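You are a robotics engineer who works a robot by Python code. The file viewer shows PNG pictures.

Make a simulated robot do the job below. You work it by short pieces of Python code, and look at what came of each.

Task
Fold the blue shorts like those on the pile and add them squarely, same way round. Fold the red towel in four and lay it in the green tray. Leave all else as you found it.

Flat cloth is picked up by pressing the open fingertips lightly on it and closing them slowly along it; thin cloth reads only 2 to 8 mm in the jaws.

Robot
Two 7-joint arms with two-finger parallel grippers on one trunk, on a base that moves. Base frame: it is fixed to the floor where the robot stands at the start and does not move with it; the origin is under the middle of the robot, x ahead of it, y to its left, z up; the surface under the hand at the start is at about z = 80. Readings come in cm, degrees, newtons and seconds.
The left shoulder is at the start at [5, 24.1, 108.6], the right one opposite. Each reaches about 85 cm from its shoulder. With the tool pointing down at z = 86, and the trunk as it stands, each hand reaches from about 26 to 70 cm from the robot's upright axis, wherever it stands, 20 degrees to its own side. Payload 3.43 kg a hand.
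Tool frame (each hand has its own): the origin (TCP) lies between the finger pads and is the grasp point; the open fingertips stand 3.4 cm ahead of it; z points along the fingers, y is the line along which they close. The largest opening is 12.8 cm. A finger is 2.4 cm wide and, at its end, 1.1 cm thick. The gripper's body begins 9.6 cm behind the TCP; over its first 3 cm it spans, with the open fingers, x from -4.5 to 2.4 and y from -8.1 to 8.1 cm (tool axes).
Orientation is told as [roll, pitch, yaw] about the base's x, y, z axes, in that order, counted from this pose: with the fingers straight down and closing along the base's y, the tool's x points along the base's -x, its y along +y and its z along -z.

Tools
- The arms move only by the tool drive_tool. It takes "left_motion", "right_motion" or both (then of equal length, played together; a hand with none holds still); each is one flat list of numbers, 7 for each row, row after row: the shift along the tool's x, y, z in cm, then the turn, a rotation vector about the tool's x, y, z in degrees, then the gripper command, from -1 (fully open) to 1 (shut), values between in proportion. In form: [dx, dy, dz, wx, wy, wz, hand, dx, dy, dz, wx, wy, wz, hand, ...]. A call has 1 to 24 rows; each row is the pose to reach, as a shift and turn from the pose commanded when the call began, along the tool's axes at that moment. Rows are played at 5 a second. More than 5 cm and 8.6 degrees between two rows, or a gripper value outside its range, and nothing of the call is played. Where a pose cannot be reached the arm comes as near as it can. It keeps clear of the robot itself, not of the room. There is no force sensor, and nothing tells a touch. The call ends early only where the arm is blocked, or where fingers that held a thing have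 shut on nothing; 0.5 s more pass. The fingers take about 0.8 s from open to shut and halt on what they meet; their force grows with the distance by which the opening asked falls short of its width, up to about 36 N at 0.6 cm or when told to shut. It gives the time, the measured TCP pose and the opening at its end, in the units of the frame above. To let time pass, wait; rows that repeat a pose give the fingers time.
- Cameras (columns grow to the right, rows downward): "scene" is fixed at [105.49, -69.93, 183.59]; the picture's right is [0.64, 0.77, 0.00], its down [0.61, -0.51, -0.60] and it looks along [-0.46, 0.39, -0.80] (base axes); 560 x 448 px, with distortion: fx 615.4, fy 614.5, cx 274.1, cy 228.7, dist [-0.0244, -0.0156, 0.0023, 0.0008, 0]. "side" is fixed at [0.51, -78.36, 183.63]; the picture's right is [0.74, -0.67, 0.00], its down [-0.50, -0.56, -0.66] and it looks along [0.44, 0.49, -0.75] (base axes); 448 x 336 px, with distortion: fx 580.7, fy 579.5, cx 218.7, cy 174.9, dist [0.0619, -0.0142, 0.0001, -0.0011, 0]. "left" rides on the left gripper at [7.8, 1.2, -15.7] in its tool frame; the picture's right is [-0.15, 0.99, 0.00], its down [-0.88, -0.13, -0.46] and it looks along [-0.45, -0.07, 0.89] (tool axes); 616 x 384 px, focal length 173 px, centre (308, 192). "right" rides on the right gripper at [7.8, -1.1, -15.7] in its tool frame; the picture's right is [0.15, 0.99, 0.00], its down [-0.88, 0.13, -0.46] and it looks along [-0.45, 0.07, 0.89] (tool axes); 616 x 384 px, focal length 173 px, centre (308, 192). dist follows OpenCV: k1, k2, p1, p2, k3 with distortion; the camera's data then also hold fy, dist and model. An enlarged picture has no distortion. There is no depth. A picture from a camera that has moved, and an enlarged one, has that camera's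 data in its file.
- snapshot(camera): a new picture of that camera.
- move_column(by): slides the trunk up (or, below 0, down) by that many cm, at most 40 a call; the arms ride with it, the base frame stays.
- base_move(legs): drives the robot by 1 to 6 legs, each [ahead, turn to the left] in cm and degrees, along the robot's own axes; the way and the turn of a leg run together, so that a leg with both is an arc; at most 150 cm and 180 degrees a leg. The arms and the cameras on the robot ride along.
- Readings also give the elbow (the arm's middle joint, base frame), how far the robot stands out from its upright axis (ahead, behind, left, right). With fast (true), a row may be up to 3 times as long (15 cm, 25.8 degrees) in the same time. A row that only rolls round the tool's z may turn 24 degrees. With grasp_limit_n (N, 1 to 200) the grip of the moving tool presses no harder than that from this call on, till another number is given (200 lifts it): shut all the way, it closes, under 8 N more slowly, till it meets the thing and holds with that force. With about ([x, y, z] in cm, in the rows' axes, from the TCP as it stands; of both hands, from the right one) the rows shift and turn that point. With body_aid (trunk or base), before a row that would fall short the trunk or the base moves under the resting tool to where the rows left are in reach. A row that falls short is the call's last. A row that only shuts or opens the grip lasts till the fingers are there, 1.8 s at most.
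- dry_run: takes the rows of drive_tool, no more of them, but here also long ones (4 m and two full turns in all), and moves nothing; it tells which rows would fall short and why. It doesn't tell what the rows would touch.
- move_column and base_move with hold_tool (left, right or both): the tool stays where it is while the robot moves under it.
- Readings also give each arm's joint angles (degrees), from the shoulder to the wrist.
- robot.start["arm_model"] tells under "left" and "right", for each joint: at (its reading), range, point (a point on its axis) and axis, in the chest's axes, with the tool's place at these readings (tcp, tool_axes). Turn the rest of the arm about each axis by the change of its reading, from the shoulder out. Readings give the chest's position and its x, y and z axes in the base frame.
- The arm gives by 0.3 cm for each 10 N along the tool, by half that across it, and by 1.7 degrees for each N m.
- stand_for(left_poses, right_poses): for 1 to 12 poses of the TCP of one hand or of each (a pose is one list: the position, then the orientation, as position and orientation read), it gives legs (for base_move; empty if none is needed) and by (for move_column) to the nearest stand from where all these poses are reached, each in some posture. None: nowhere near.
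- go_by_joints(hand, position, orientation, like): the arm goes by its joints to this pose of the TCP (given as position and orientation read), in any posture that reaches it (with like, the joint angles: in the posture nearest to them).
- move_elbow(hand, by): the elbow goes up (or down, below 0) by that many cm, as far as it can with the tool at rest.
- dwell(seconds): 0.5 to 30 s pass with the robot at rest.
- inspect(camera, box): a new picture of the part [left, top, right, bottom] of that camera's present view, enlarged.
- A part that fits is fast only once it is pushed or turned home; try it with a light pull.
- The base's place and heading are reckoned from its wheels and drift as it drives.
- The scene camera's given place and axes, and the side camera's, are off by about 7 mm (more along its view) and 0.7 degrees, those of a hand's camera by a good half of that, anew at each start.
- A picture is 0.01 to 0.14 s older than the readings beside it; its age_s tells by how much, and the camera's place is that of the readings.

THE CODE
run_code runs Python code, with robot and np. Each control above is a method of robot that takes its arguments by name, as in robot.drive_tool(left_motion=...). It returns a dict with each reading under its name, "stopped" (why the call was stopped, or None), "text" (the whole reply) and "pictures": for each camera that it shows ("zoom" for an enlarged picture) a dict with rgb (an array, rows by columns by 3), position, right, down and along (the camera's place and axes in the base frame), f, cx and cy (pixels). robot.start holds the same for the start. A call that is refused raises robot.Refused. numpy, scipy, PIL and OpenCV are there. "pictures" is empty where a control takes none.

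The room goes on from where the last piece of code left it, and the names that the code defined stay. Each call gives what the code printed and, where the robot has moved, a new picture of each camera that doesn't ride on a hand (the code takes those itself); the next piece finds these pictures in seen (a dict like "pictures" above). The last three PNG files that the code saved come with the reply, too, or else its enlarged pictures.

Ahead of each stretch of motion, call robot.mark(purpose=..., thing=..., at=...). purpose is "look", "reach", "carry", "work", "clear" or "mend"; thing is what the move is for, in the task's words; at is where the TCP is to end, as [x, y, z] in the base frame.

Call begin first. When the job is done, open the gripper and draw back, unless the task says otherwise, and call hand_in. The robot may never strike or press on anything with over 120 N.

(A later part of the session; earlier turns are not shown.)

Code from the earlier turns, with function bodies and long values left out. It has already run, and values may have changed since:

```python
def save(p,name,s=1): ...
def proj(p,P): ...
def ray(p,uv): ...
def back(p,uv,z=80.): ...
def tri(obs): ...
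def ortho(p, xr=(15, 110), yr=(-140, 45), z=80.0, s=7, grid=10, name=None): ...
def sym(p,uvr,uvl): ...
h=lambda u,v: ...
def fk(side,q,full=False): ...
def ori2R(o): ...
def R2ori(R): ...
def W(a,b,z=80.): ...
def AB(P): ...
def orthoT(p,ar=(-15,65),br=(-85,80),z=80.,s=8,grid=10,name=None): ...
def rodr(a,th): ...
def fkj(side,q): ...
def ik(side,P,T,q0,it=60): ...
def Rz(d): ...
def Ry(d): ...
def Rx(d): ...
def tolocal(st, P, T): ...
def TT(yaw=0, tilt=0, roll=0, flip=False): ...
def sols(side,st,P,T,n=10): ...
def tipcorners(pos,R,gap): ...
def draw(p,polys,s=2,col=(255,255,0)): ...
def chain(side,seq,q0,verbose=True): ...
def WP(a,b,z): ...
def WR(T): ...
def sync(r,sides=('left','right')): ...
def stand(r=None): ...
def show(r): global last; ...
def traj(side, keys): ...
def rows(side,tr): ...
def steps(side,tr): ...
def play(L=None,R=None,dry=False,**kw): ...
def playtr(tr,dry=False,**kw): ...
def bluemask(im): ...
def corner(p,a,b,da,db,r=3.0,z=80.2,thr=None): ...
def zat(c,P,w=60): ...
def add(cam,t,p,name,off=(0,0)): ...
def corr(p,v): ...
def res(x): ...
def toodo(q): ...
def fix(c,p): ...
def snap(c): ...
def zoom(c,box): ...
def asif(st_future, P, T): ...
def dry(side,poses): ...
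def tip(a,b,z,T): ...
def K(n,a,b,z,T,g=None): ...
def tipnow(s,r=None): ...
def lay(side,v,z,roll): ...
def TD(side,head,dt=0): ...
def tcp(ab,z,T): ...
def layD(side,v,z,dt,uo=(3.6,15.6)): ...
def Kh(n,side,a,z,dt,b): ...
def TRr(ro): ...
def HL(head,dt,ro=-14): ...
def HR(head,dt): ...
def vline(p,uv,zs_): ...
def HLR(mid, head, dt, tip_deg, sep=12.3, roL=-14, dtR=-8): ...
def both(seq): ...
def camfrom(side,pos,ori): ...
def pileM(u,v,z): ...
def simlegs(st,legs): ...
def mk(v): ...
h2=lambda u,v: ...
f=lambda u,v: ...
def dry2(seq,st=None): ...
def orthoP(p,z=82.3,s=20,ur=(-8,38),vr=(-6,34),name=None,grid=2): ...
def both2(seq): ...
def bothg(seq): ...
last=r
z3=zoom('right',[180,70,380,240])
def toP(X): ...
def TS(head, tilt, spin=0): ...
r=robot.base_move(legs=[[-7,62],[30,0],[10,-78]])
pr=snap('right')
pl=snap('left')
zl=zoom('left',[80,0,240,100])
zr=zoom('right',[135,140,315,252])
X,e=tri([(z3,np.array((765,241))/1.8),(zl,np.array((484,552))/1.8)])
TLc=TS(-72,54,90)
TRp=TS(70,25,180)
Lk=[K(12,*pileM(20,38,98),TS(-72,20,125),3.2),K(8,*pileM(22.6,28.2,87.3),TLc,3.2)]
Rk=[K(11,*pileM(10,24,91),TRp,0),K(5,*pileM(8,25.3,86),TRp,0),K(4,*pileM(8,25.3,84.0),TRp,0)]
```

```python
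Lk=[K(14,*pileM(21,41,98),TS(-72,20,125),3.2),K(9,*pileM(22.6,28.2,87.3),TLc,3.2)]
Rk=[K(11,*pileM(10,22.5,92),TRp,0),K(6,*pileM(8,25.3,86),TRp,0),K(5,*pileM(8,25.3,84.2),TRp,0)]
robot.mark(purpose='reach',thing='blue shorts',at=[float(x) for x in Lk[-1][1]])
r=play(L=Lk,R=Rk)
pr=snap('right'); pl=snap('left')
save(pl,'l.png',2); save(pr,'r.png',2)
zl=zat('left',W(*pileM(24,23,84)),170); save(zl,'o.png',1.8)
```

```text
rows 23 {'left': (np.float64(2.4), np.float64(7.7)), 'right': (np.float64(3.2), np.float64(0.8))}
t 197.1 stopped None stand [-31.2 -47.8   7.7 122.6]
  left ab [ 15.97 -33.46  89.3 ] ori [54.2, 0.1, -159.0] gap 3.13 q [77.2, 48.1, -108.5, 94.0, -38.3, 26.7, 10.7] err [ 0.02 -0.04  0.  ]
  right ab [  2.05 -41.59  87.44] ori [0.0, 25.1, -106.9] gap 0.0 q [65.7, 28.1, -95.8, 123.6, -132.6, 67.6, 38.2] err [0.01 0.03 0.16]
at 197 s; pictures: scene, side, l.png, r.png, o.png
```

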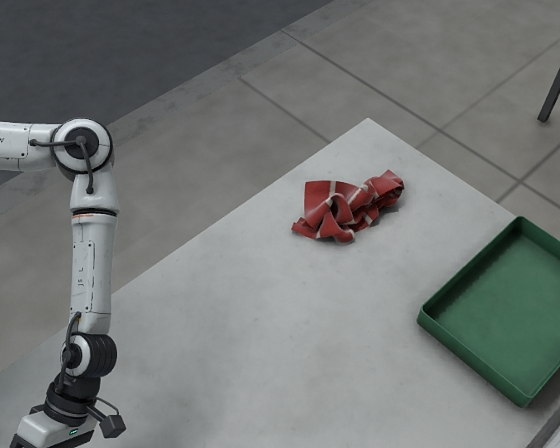

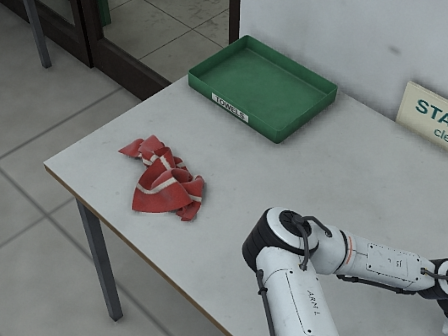

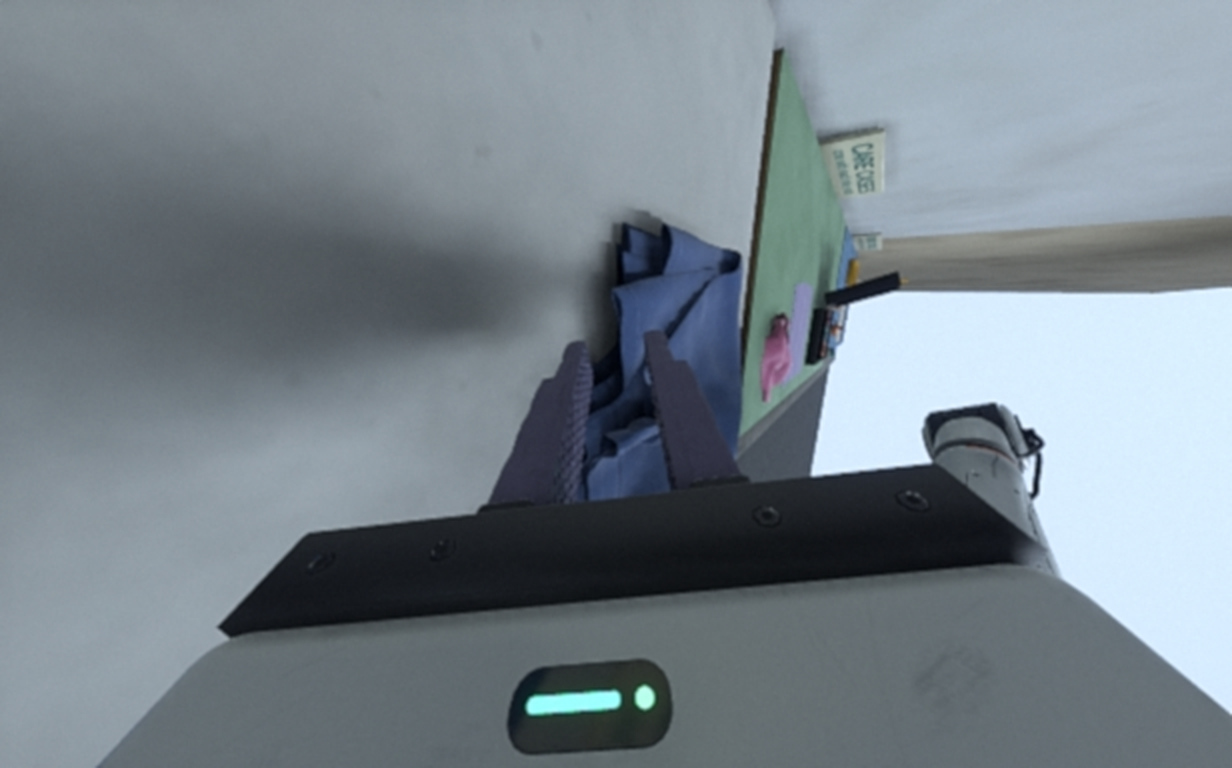

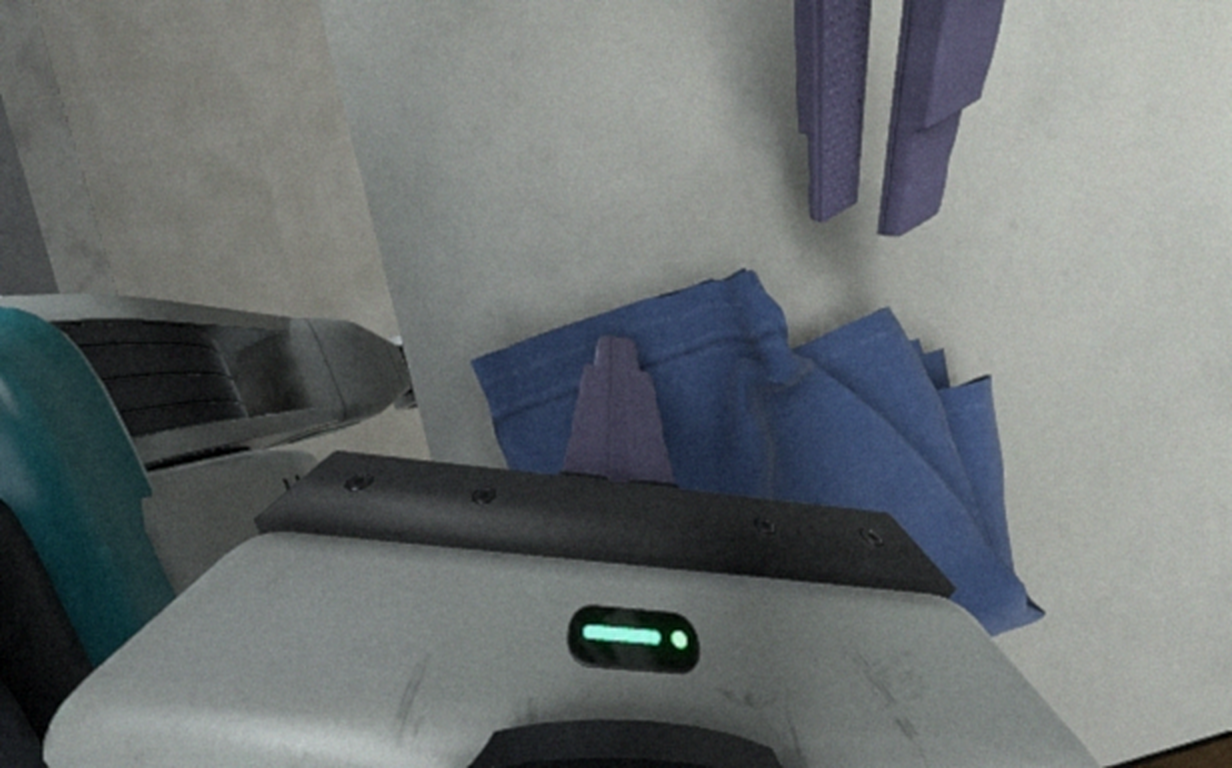

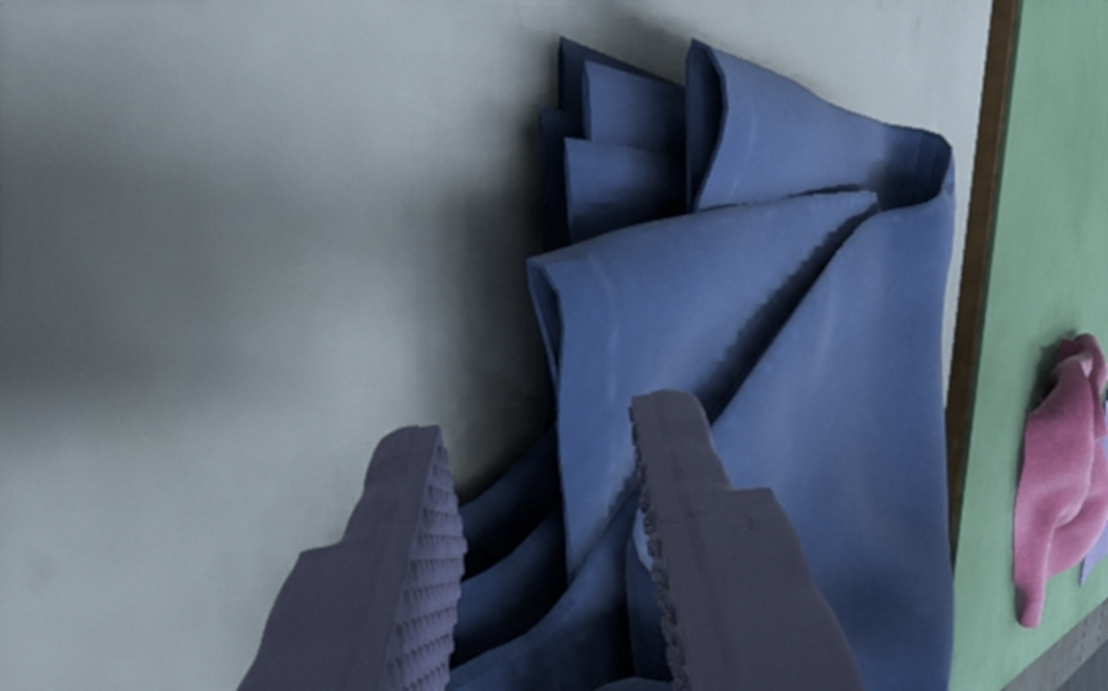

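```python
zr=zat('right',W(*pileM(22,23,84)),150); save(zr,'r.png',1.8)
X,e=tri([(pr,np.array((889,307))/2),(zl,np.array((529,261))/1.8)]); print(toP(X),e)
X,e=tri([(pr,np.array((990,376))/2),(zl,np.array((694,40))/1.8)]); print(toP(X),e)
X,e=tri([(pr,np.array((917,339))/2),(zl,np.array((566,139))/1.8)]); print(toP(X),e)
# hem heights: intersect left-camera rays with the plane v=const
def onv(p,uv,v):
    d=ray(p,np.array(uv)); a=toP(p['position']); b=toP(p['position']+100*d); s=(v-a[1])/(b[1]-a[1]); return (a+s*(b-a)).round(2)
for uv in[(560,300),(562,370),(556,420),(567,560)]: print(uv,onv(zl,np.array(uv)/1.8,23.0))
```

```text
[25.85 23.01 83.16] [array([0.9, 0.1]), array([-1.7,  1.5])]
[30.91 16.71 83.6 ] [array([1.1, 0.1]), array([-1.8,  1.3])]
[28.46 20.12 81.98] [array([2.3, 0.3]), array([-4.4,  3.7])]
(560, 300) [25.09 23.   84.07]
(562, 370) [23.59 23.   84.1 ]
(556, 420) [22.47 23.   83.92]
(567, 560) [19.24 23.   84.18]
at 197 s; pictures: r.png
```

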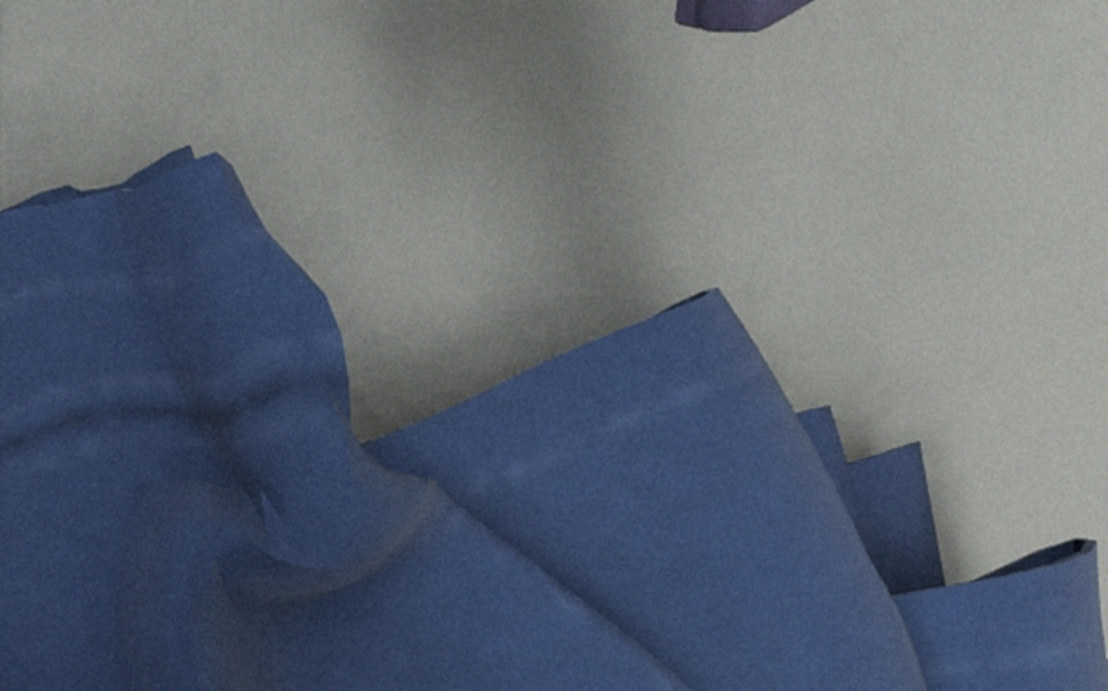

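```python
robot.mark(purpose='reach',thing='blue shorts',at=[float(x) for x in tip(*pileM(24.1,20.9,84.15),TLc)[0]])
r=play(L=[K(6,*pileM(23.9,21.7,83.0),TLc,3.2),K(5,*pileM(24.1,20.9,84.15),TLc,0),K(2,*pileM(24.1,20.9,84.3),TLc,0)])
zr=zat('right',W(*pileM(22,21,84)),170); save(zr,'r.png',1.8)
zl=zat('left',W(*pileM(24,21,84)),170); save(zl,'l.png',1.8)
```

```text
rows 13 {'left': (np.float64(2.0), np.float64(0.0))}
t 199.8 stopped None stand [-31.2 -47.8   7.7 122.6]
  left ab [ 18.13 -40.62  86.27] ori [54.0, -0.1, -159.3] gap 0.0 q [74.6, 34.8, -109.7, 86.5, -38.9, 20.8, 14.0] err [ 0.02 -0.08 -0.03]
  right ab [  2.13 -41.62  87.42] ori [0.1, 25.1, -106.9] gap 0.0 q [65.7, 28.2, -95.8, 123.6, -132.8, 67.6, 38.2] err [0.1  0.01 0.14]
at 200 s; pictures: scene, side, r.png, l.png
```

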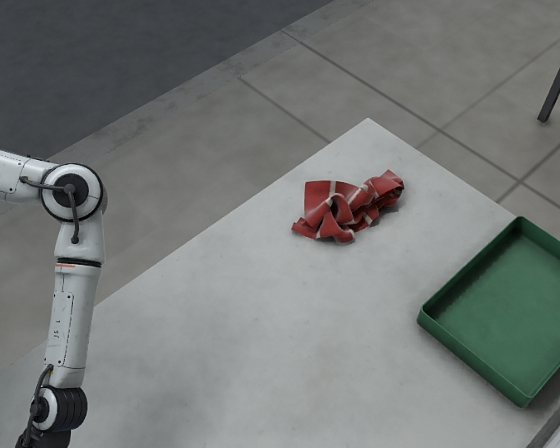

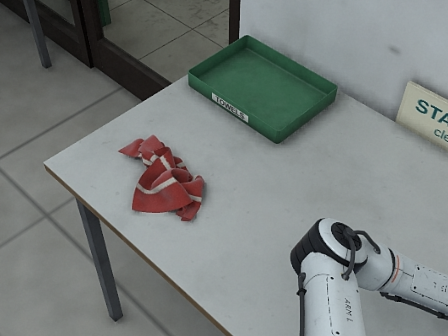

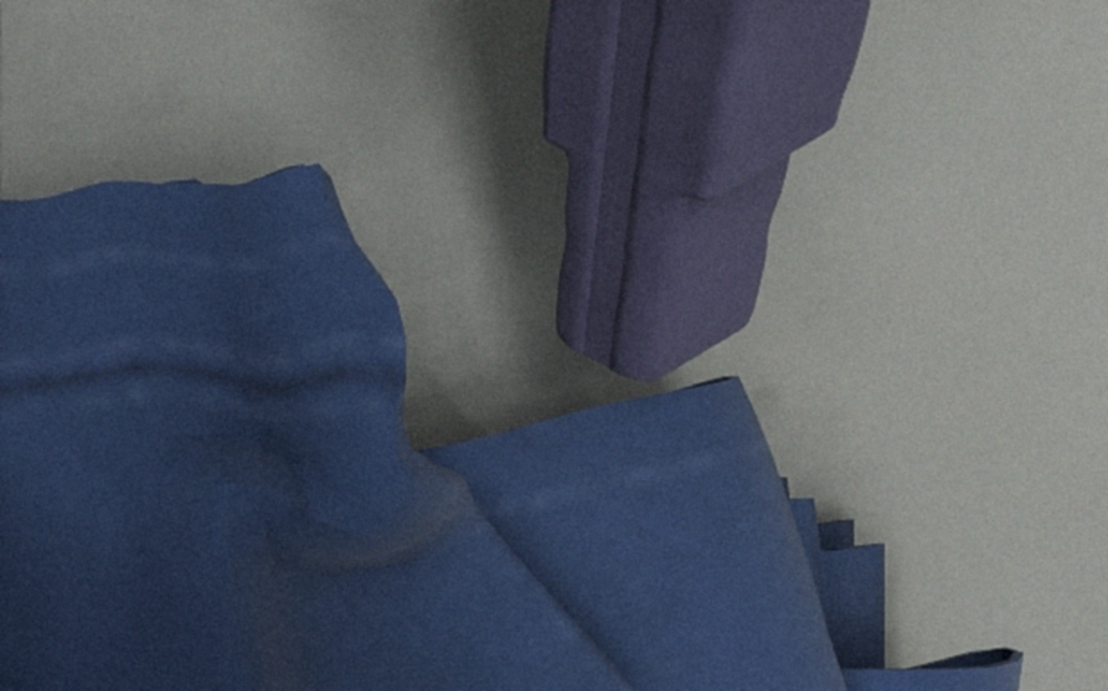

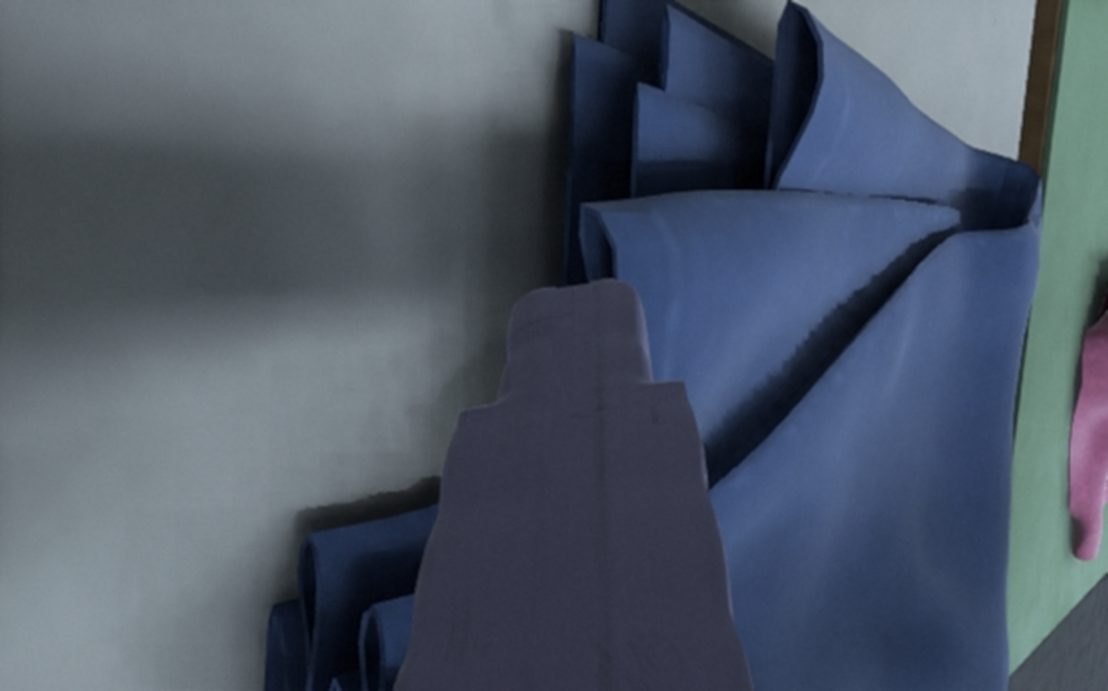

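```python
pr=snap('right'); pl=snap('left')
for k,(a,b) in{'leg':((738,378),(582,205)),'low':((1021,652),(793,2)),'hem1':((814,499),(638,84)),'hem2':((884,545),(668,5)),'hem3':((787,478),(573,32))}.items():
    X,e=tri([(zr,np.array(a)/1.8),(zl,np.array(b)/1.8)]); print(k,toP(X),e)
print(toP(W(*tipnow('left'))))
orthoP(pr,84,name='o.png')
```

```text
leg [26.24 19.13 83.05] [array([1.9, 0.5]), array([-1.5,  1.1])]
low [30.03 12.1  83.61] [array([2.4, 0.5]), array([-1.5,  1. ])]
hem1 [28.32 15.75 81.92] [array([4.6, 1.2]), array([-3.3,  2.3])]
hem2 [29.94 14.13 81.59] [array([5.1, 1.2]), array([-3.5,  2.4])]
hem3 [29.41 15.75 80.26] [array([4.4, 1.1]), array([-3.3,  2.4])]
[24.09 20.81 84.27]
at 200 s; pictures: o.png
```

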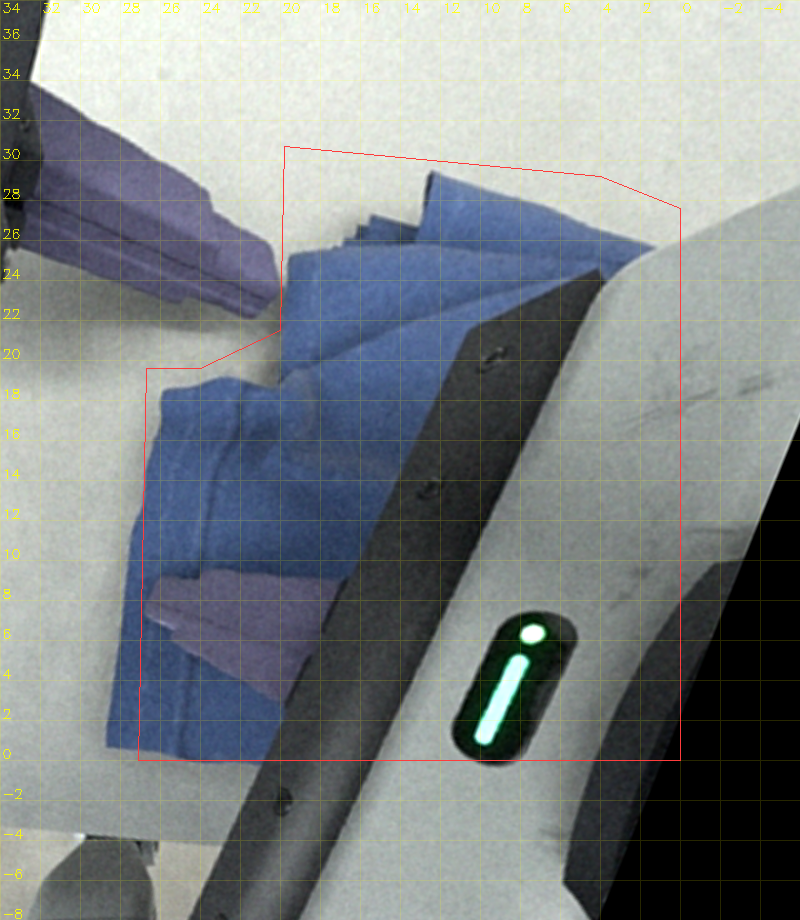

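```python
old={'leg':(25.85,23.01),'low':(30.91,16.71),'hem1':(28.46,20.12),'hem2':(30.09,18.98)}
new={'leg':(26.24,19.13),'low':(30.03,12.1),'hem1':(28.32,15.75),'hem2':(29.94,14.13)}
a_=np.array(list(old.values())); b_=np.array(list(new.values())); A0=a_-a_.mean(0); B0=b_-b_.mean(0)
th=np.degrees(np.arctan2((A0[:,0]*B0[:,1]-A0[:,1]*B0[:,0]).sum(),(A0*B0).sum())); print(th,b_.mean(0)-a_.mean(0))
TLp=TS(-90,25,0)
Lk=[K(3,*pileM(23.8,23,87),TLc,1.5),K(12,*pileM(25.6,16.8,88.5),TLp,3.4)]
play(L=Lk,dry=True)
chain('left',[(stand(),pileM(25.6,16.8,88.5),TLp),(stand(),pileM(25.6,16.8,84),TLp),(stand(),pileM(27,12,86),TS(-99,25,0))],last['left_joint angles'])
chain('left',[(stand(),pileM(25.6,16.8,88.5),TS(-90,25,180)),(stand(),pileM(25.6,16.8,84),TS(-90,25,180))],last['left_joint angles'])
save(pl,'l.png',2)
```

```text
-10.561414698199238 [-0.195  -4.4275]
rows 15 {'left': (np.float64(1.6), np.float64(6.7))}
every row is in reach
left 7.699999999999999 [ 21. -47.  88.] loc [ 52.  -6. -34.] err 0.0 [ 102.   -5. -143.   65.  -16.   39.  107.] elb [35. 20.  5.] wr [ 53.   4. -13.] d 53.7
left 7.699999999999999 [ 21. -47.  84.] loc [ 52.  -6. -39.] err 0.0 [  96.   -6. -144.   60.  -16.   37.  105.] elb [36. 20.  1.] wr [ 53.   4. -17.] d 54.9
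left 7.699999999999999 [ 23. -52.  86.] loc [ 53. -11. -37.] err 0.0 [  90.  -15. -142.   39.  -17.   53.   99.] elb [35. 15. -2.] wr [ 56.  -2. -15.] d 58.8
left 7.699999999999999 [ 21. -47.  88.] loc [ 52.  -6. -34.] err 0.0 [  85.    8. -107.   65.  -67.   54.  -50.] elb [36. 26. -3.] wr [ 53.   4. -13.] d 53.7
left 7.699999999999999 [ 21. -47.  84.] loc [ 52.  -6. -39.] err 0.0 [  80.    6. -108.   60.  -68.   51.  -53.] elb [35. 25. -6.] wr [ 53.   4. -17.] d 54.9
at 200 s; pictures: scene, side, l.png
```

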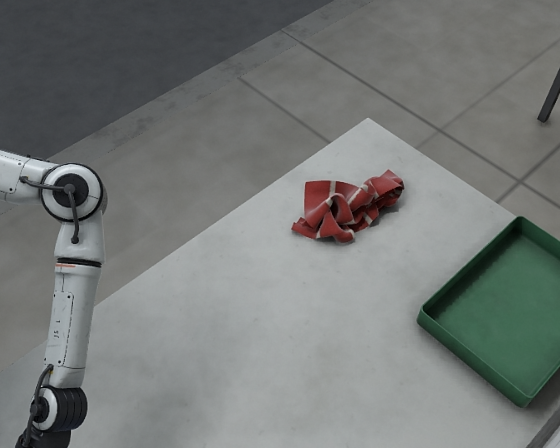

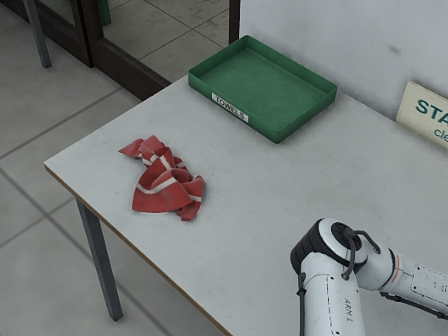

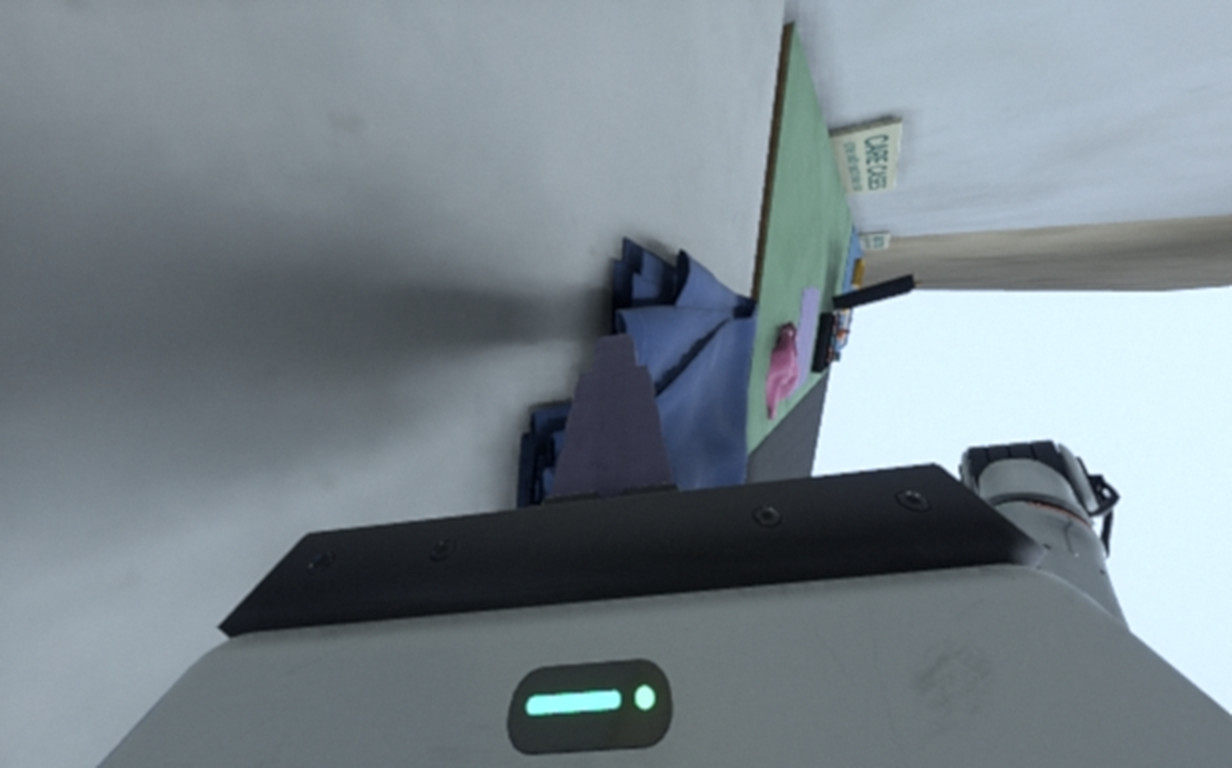

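```python
TLp=TS(-85,28,0)
Lk=[K(3,*pileM(23.8,23,87),TLc,1.5),K(12,*pileM(25.6,16.6,87.0),TLp,3.4)]
robot.mark(purpose='mend',thing='blue shorts',at=[float(x) for x in tip(*pileM(25.6,16.6,84),TLp)[0]])
r=play(L=Lk)
pr=snap('right'); pl=snap('left')
zr=zat('right',W(*pileM(24,17,84)),170); save(zr,'r.png',1.8)
zl=zat('left',W(*pileM(25,16,84)),170); save(zl,'l.png',1.8)
orthoP(pl,83.8,name='o.png')
```

```text
rows 15 {'left': (np.float64(1.6), np.float64(7.0))}
t 203.4 stopped None stand [-31.2 -47.8   7.7 122.6]
  left ab [ 20.76 -45.75  90.06] ori [-0.1, -27.9, -81.9] gap 3.27 q [106.5, -0.9, -144.9, 72.5, -10.2, 33.4, 106.4] err [ 0.05 -0.03  0.06]
  right ab [  2.1  -41.61  87.4 ] ori [0.1, 25.1, -106.9] gap 0.0 q [65.7, 28.1, -95.8, 123.6, -132.7, 67.7, 38.2] err [0.06 0.02 0.12]
at 203 s; pictures: scene, side, r.png, l.png, o.png
```

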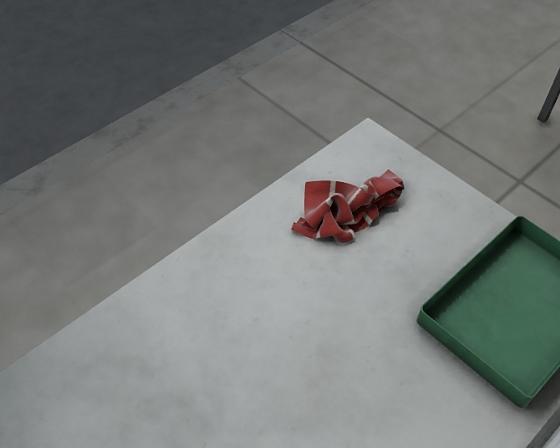

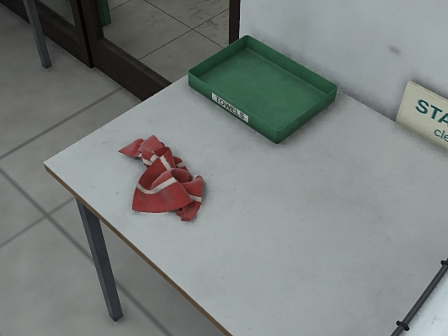

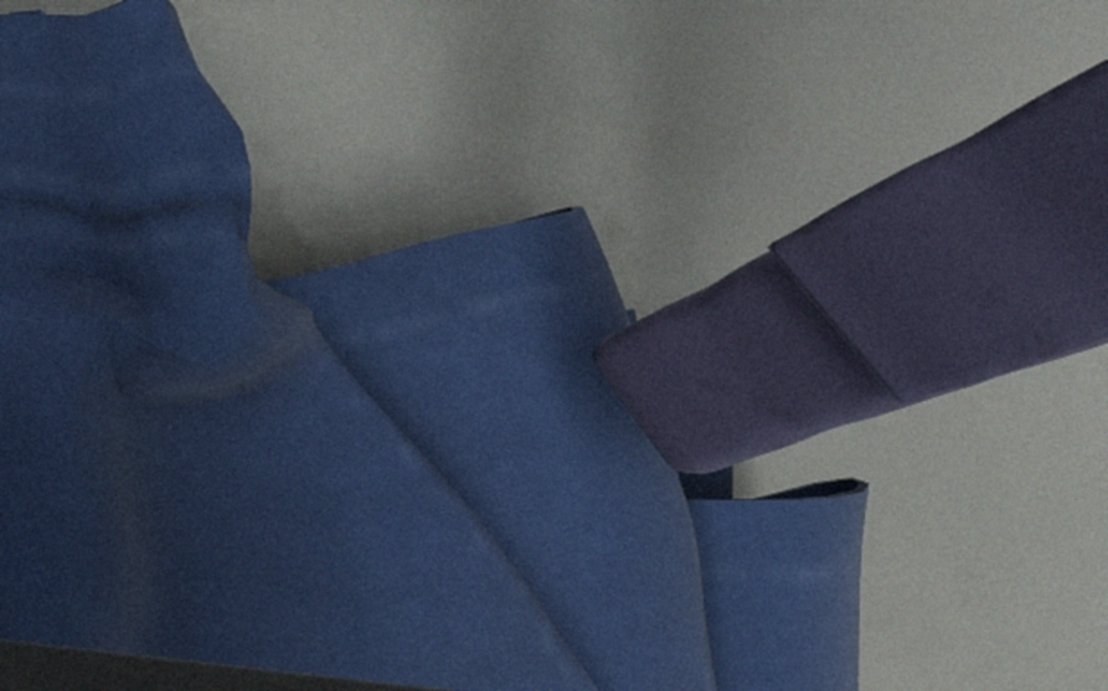

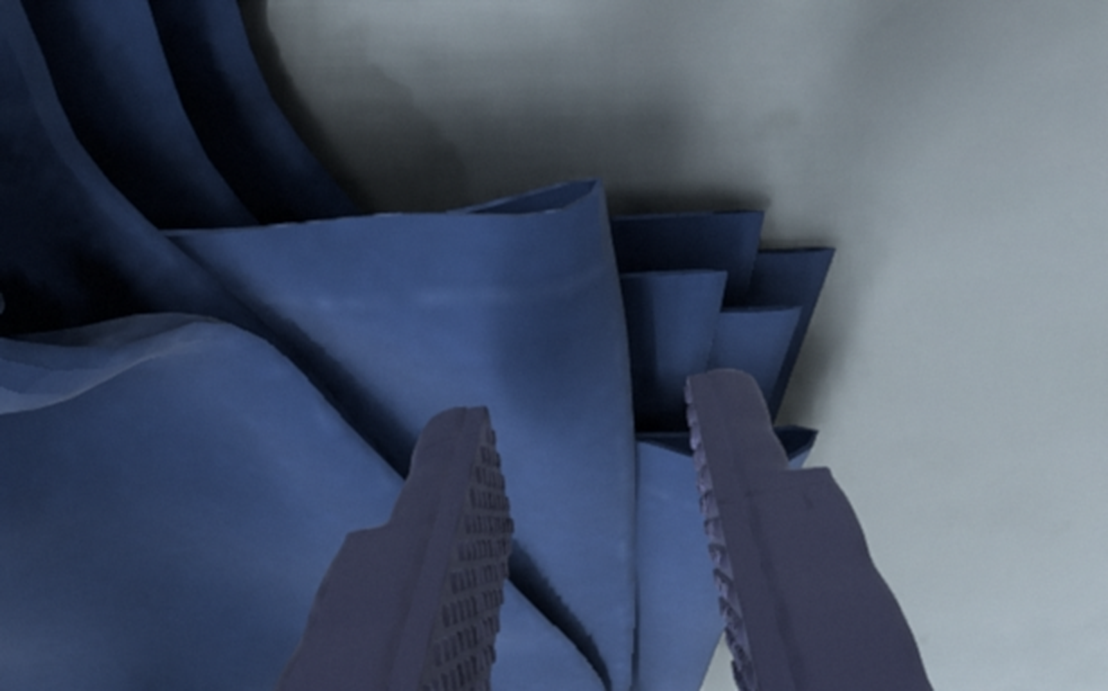

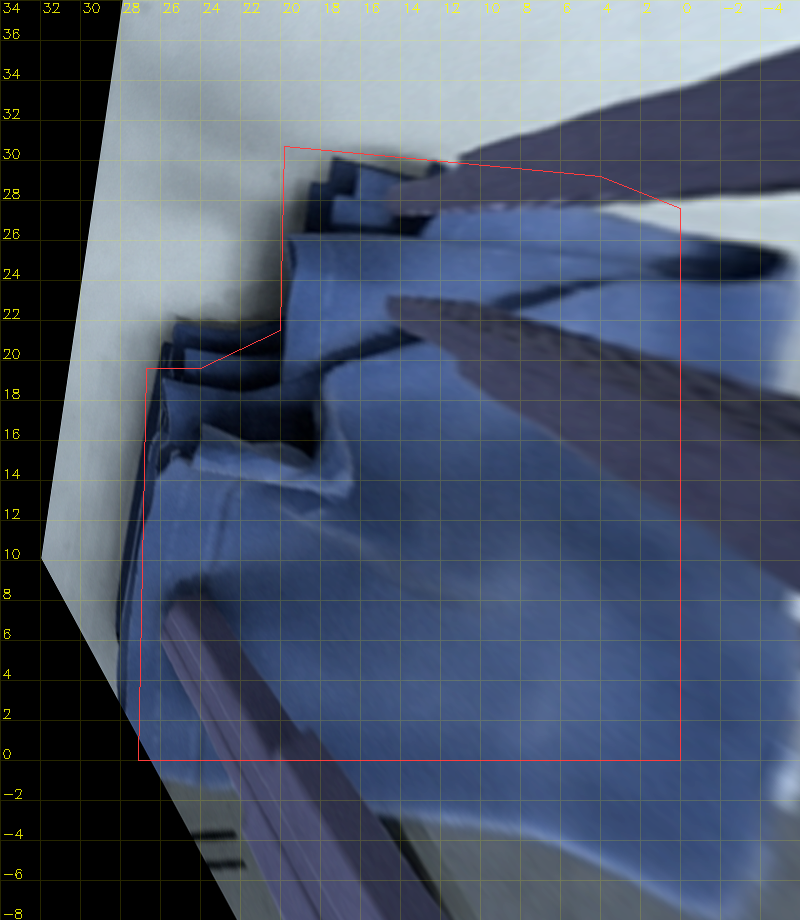

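```python
r=play(L=[K(5,*pileM(25.6,15.9,84.0),TLp,3.4)])
zr=zat('right',W(*pileM(24,17,84)),170); save(zr,'r.png',1.8)
zl=zat('left',W(*pileM(25,16,84)),170); save(zl,'l.png',1.8)
```

```text
rows 5 {'left': (np.float64(0.6), np.float64(0.0))}
t 204.8 stopped None stand [-31.2 -47.8   7.7 122.8]
  left ab [ 20.82 -46.42  87.08] ori [0.0, -28.0, -82.0] gap 3.27 q [99.3, 0.5, -139.5, 68.8, -22.3, 33.2, 112.5] err [ 0.04 -0.01  0.08]
  right ab [  2.09 -41.62  87.4 ] ori [0.1, 25.1, -106.9] gap 0.0 q [65.5, 28.1, -96.0, 123.5, -133.0, 67.5, 38.2] err [0.06 0.01 0.12]
at 205 s; pictures: scene, side, r.png, l.png
```

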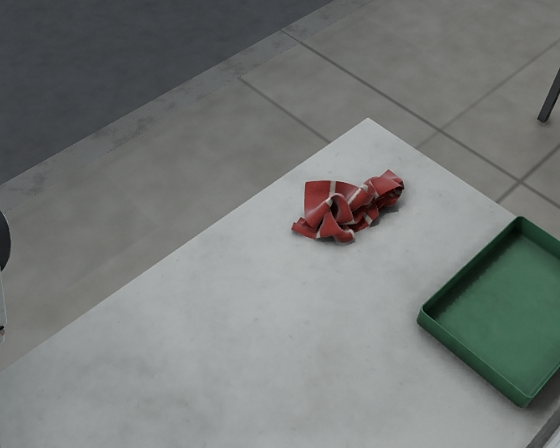

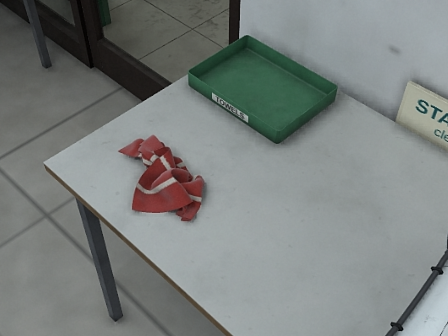

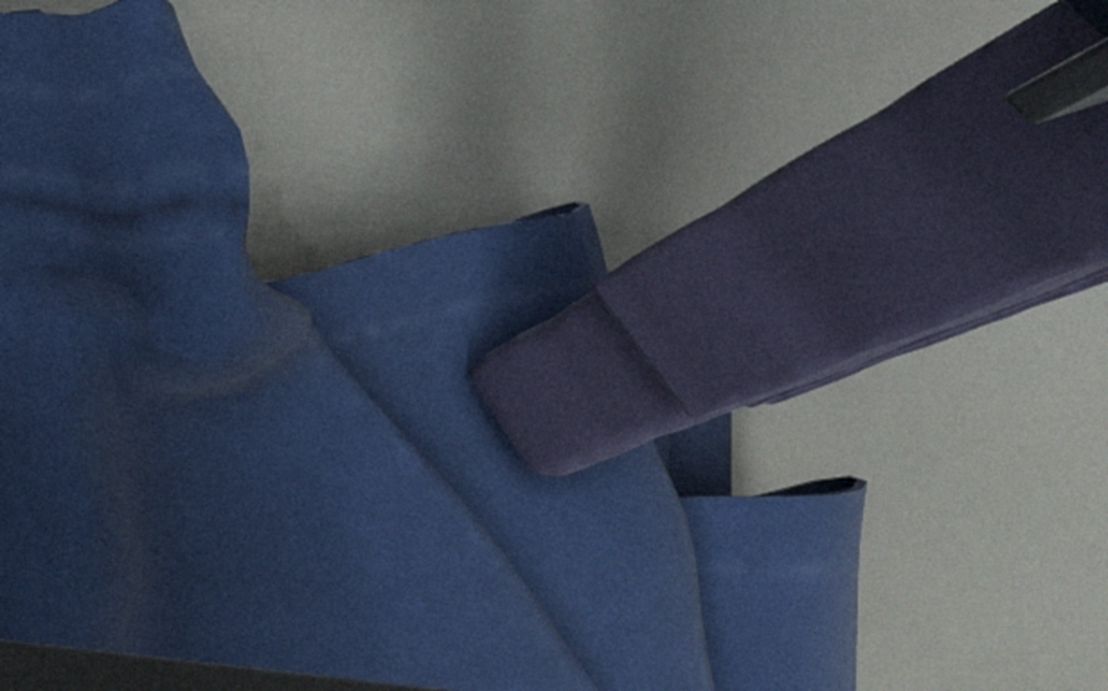

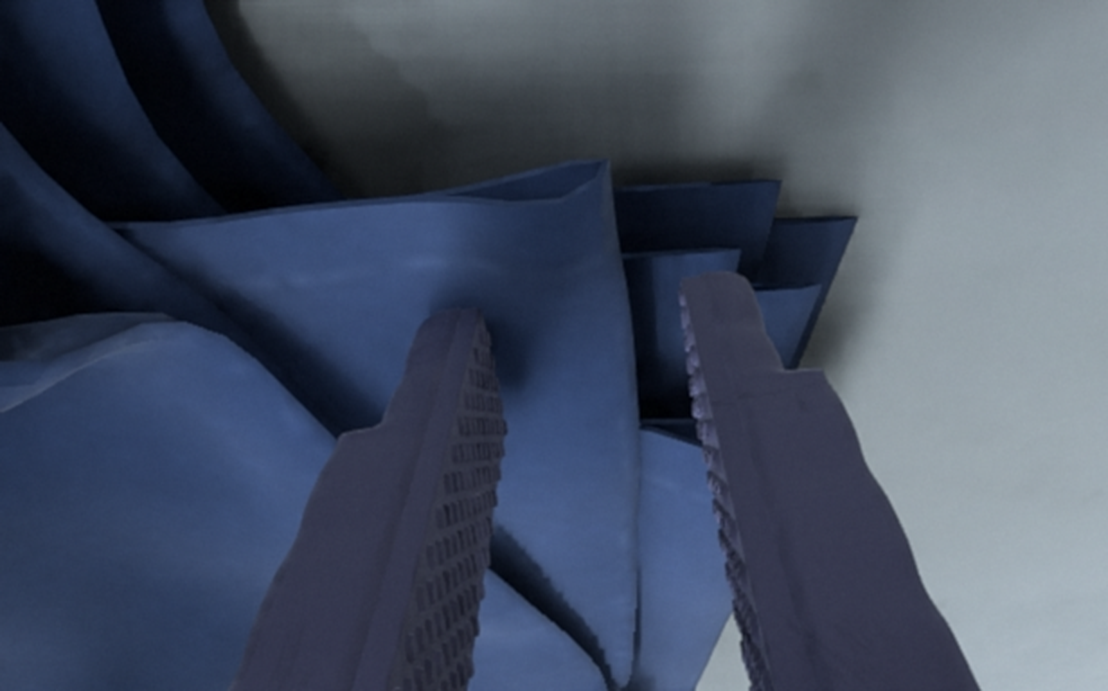

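```python
r=play(L=[K(2,*pileM(25.6,15.9,83.75),TLp,3.4),K(4,*pileM(24.7,15.85,83.75),TLp,1.3),K(2,*pileM(24.35,15.85,83.78),TLp,0),K(2,*pileM(24.35,15.85,83.8),TLp,0)])
zr=zat('right',W(*pileM(24,17,84)),170); save(zr,'r.png',1.8)
zl=zat('left',W(*pileM(25,16,84)),170); save(zl,'l.png',1.8)
```

```text
rows 10 {'left': (np.float64(0.3), np.float64(0.0))}
t 207.0 stopped None stand [-31.2 -47.8   7.7 122.7]
  left ab [ 19.7  -46.63  87.  ] ori [0.3, -28.1, -82.2] gap 0.0 q [97.5, 4.2, -133.6, 72.8, -35.7, 32.7, 121.5] err [ 0.16 -0.05  0.2 ]
  right ab [  2.08 -41.62  87.4 ] ori [0.1, 25.1, -106.9] gap 0.0 q [65.6, 28.1, -95.9, 123.6, -132.8, 67.6, 38.2] err [0.05 0.01 0.12]
at 207 s; pictures: scene, side, r.png, l.png
```

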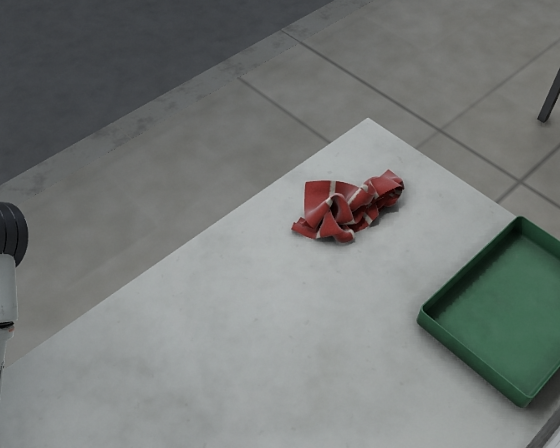

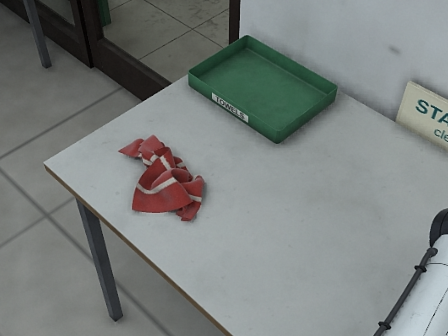

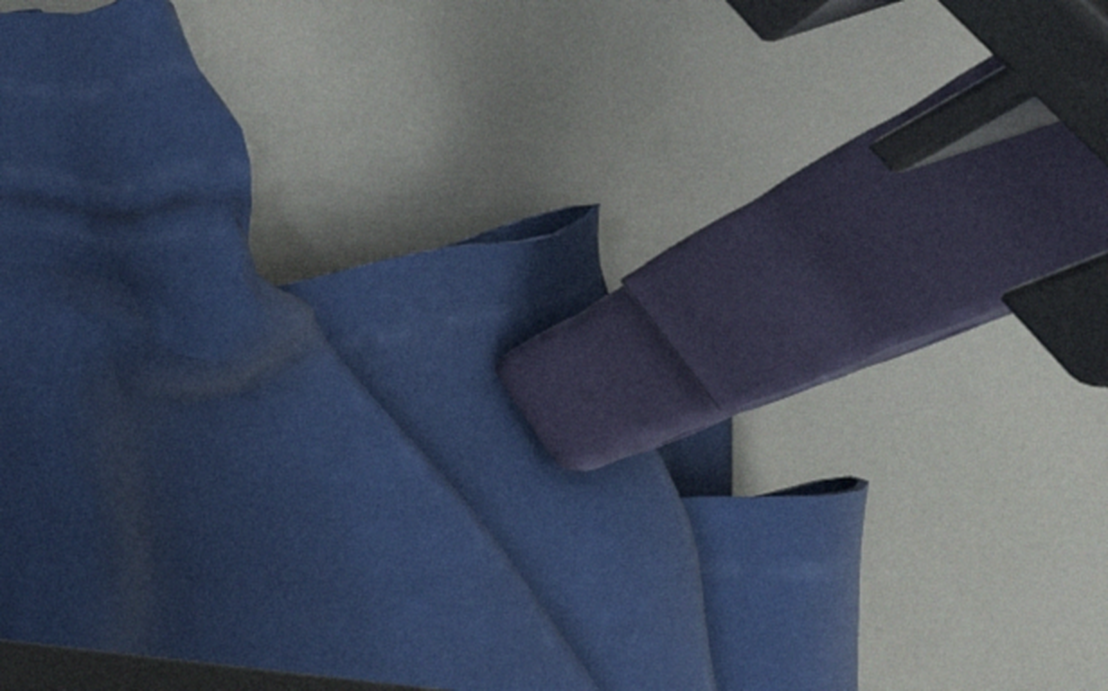

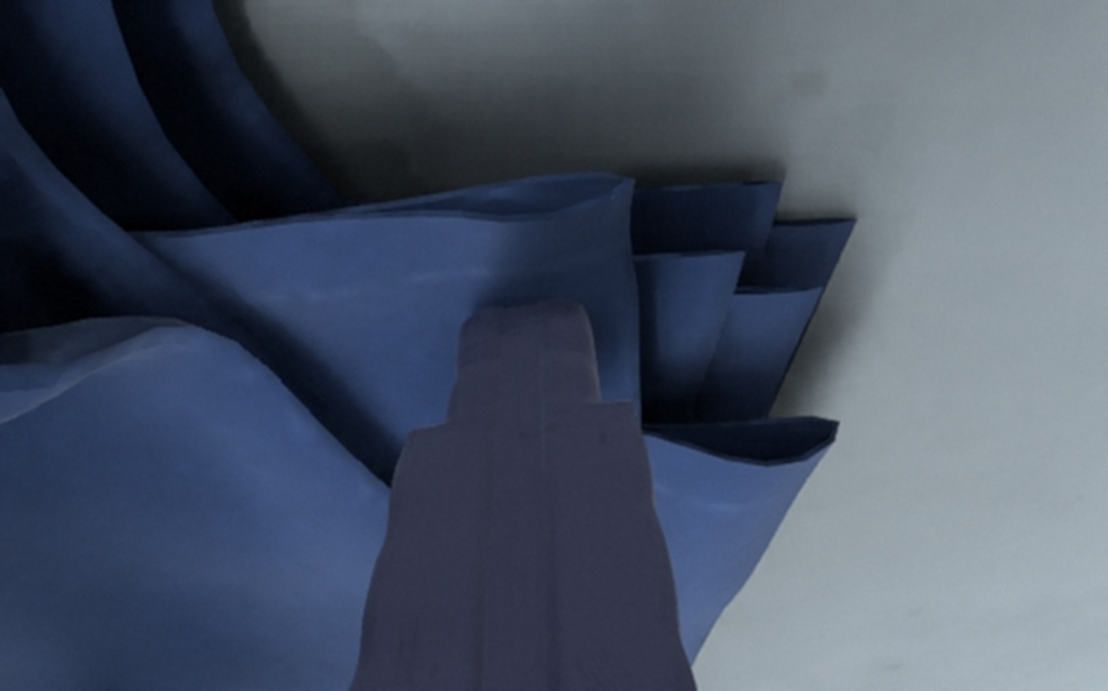

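```python
def corners(zr,zl,d):
    for k,(a,b) in d.items():
        X,e=tri([(zr,np.array(a)/1.8),(zl,np.array(b)/1.8)]); print(k,toP(X),e)
corners(zr,zl,{'leg':((598,206),(633,182)),'low':((866,485),(838,425))})
robot.mark(purpose='work',thing='blue shorts',at=[float(x) for x in tip(*pileM(26.4,13,83.9),TLp)[0]])
r=play(L=[K(2,*pileM(24.45,15.8,83.86),TLp,0),K(4,*pileM(25.3,14.6,83.86),TLp,0)],R=[K(2,*pileM(8,25.3,83.87),TRp,0)])
zr=zat('right',W(*pileM(24,17,84)),170); save(zr,'r.png',1.8)
zl=zat('left',W(*pileM(25,16,84)),170); save(zl,'l.png',1.8)
```

```text
leg [26.41 19.05 83.28] [array([6. , 2.4]), array([-4.1, -5.7])]
low [30.12 11.98 83.43] [array([1.9, 0.5]), array([-0.9, -1.1])]
rows 6 {'left': (np.float64(0.5), np.float64(0.0)), 'right': (np.float64(0.2), np.float64(0.0))}
t 208.5 stopped None stand [-31.2 -47.8   7.7 122.7]
  left ab [ 20.5  -47.69  87.  ] ori [-0.3, -27.8, -82.0] gap 0.0 q [96.2, 2.0, -132.7, 68.3, -34.9, 35.4, 121.0] err [-0.1   0.04  0.14]
  right ab [  2.1  -41.64  87.32] ori [0.2, 25.4, -106.8] gap 0.0 q [65.4, 28.3, -95.9, 123.6, -133.3, 67.3, 38.1] err [ 0.07 -0.01  0.37]
at 209 s; pictures: scene, side, r.png, l.png
```

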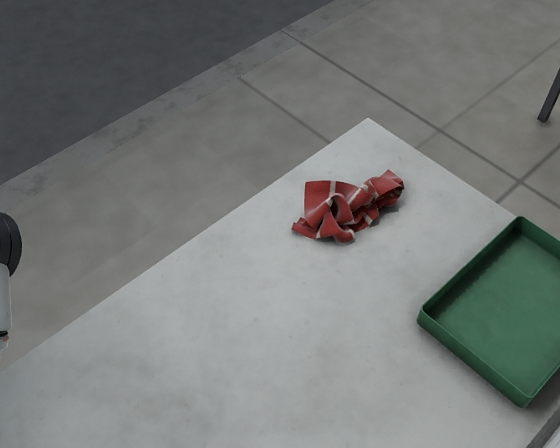

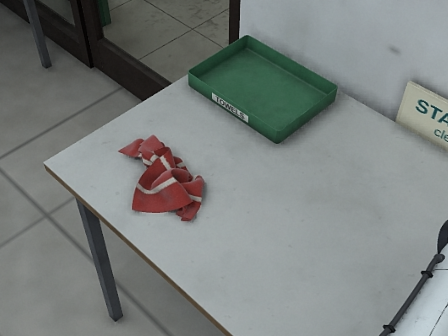

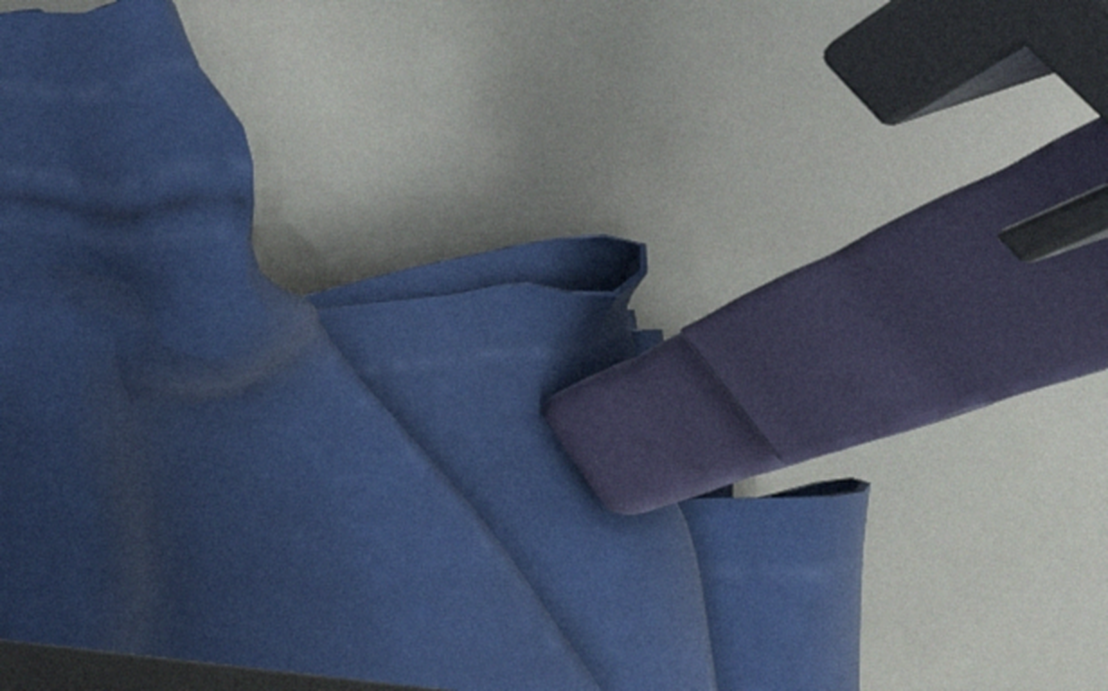

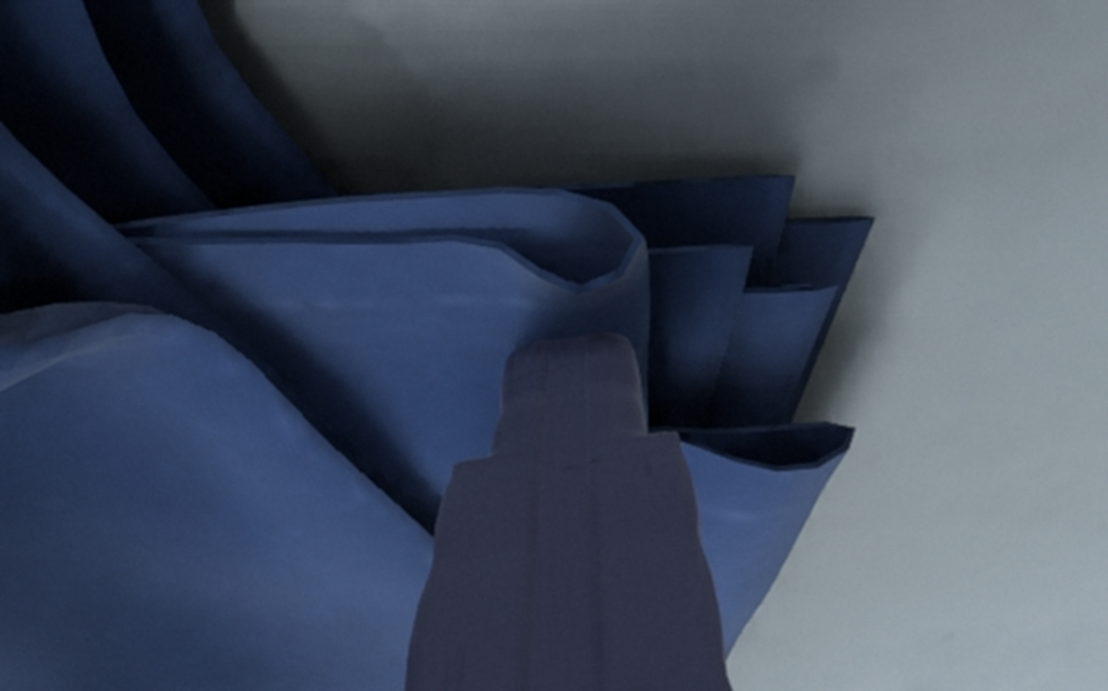

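```python
TLq=Ry(4.5)@TLp
robot.mark(purpose='mend',thing='blue shorts',at=[float(x) for x in tip(*pileM(25.6,15.9,84),TLq)[0]])
r=play(L=[K(3,*pileM(25.3,15.2,86.0),TLp,0),K(4,*pileM(25.7,15.9,85.8),TLq,4.0)])
zr=zat('right',W(*pileM(24,17,84)),170); save(zr,'r.png',1.8)
zl=zat('left',W(*pileM(25,16,84)),170); save(zl,'l.png',1.8)
```

```text
rows 7 {'left': (np.float64(1.0), np.float64(1.1))}
t 210.3 stopped None stand [-31.2 -47.8   7.7 122.7]
  left ab [ 21.15 -46.46  88.9 ] ori [-5.2, -27.5, -79.6] gap 3.98 q [96.1, 3.0, -130.2, 63.5, -32.2, 44.4, 118.8] err [ 0.03 -0.05  0.1 ]
  right ab [  2.1  -41.64  87.32] ori [0.1, 25.4, -106.8] gap 0.0 q [65.4, 28.4, -95.9, 123.6, -133.2, 67.3, 38.1] err [ 0.07 -0.01  0.37]
at 210 s; pictures: scene, side, r.png, l.png
```

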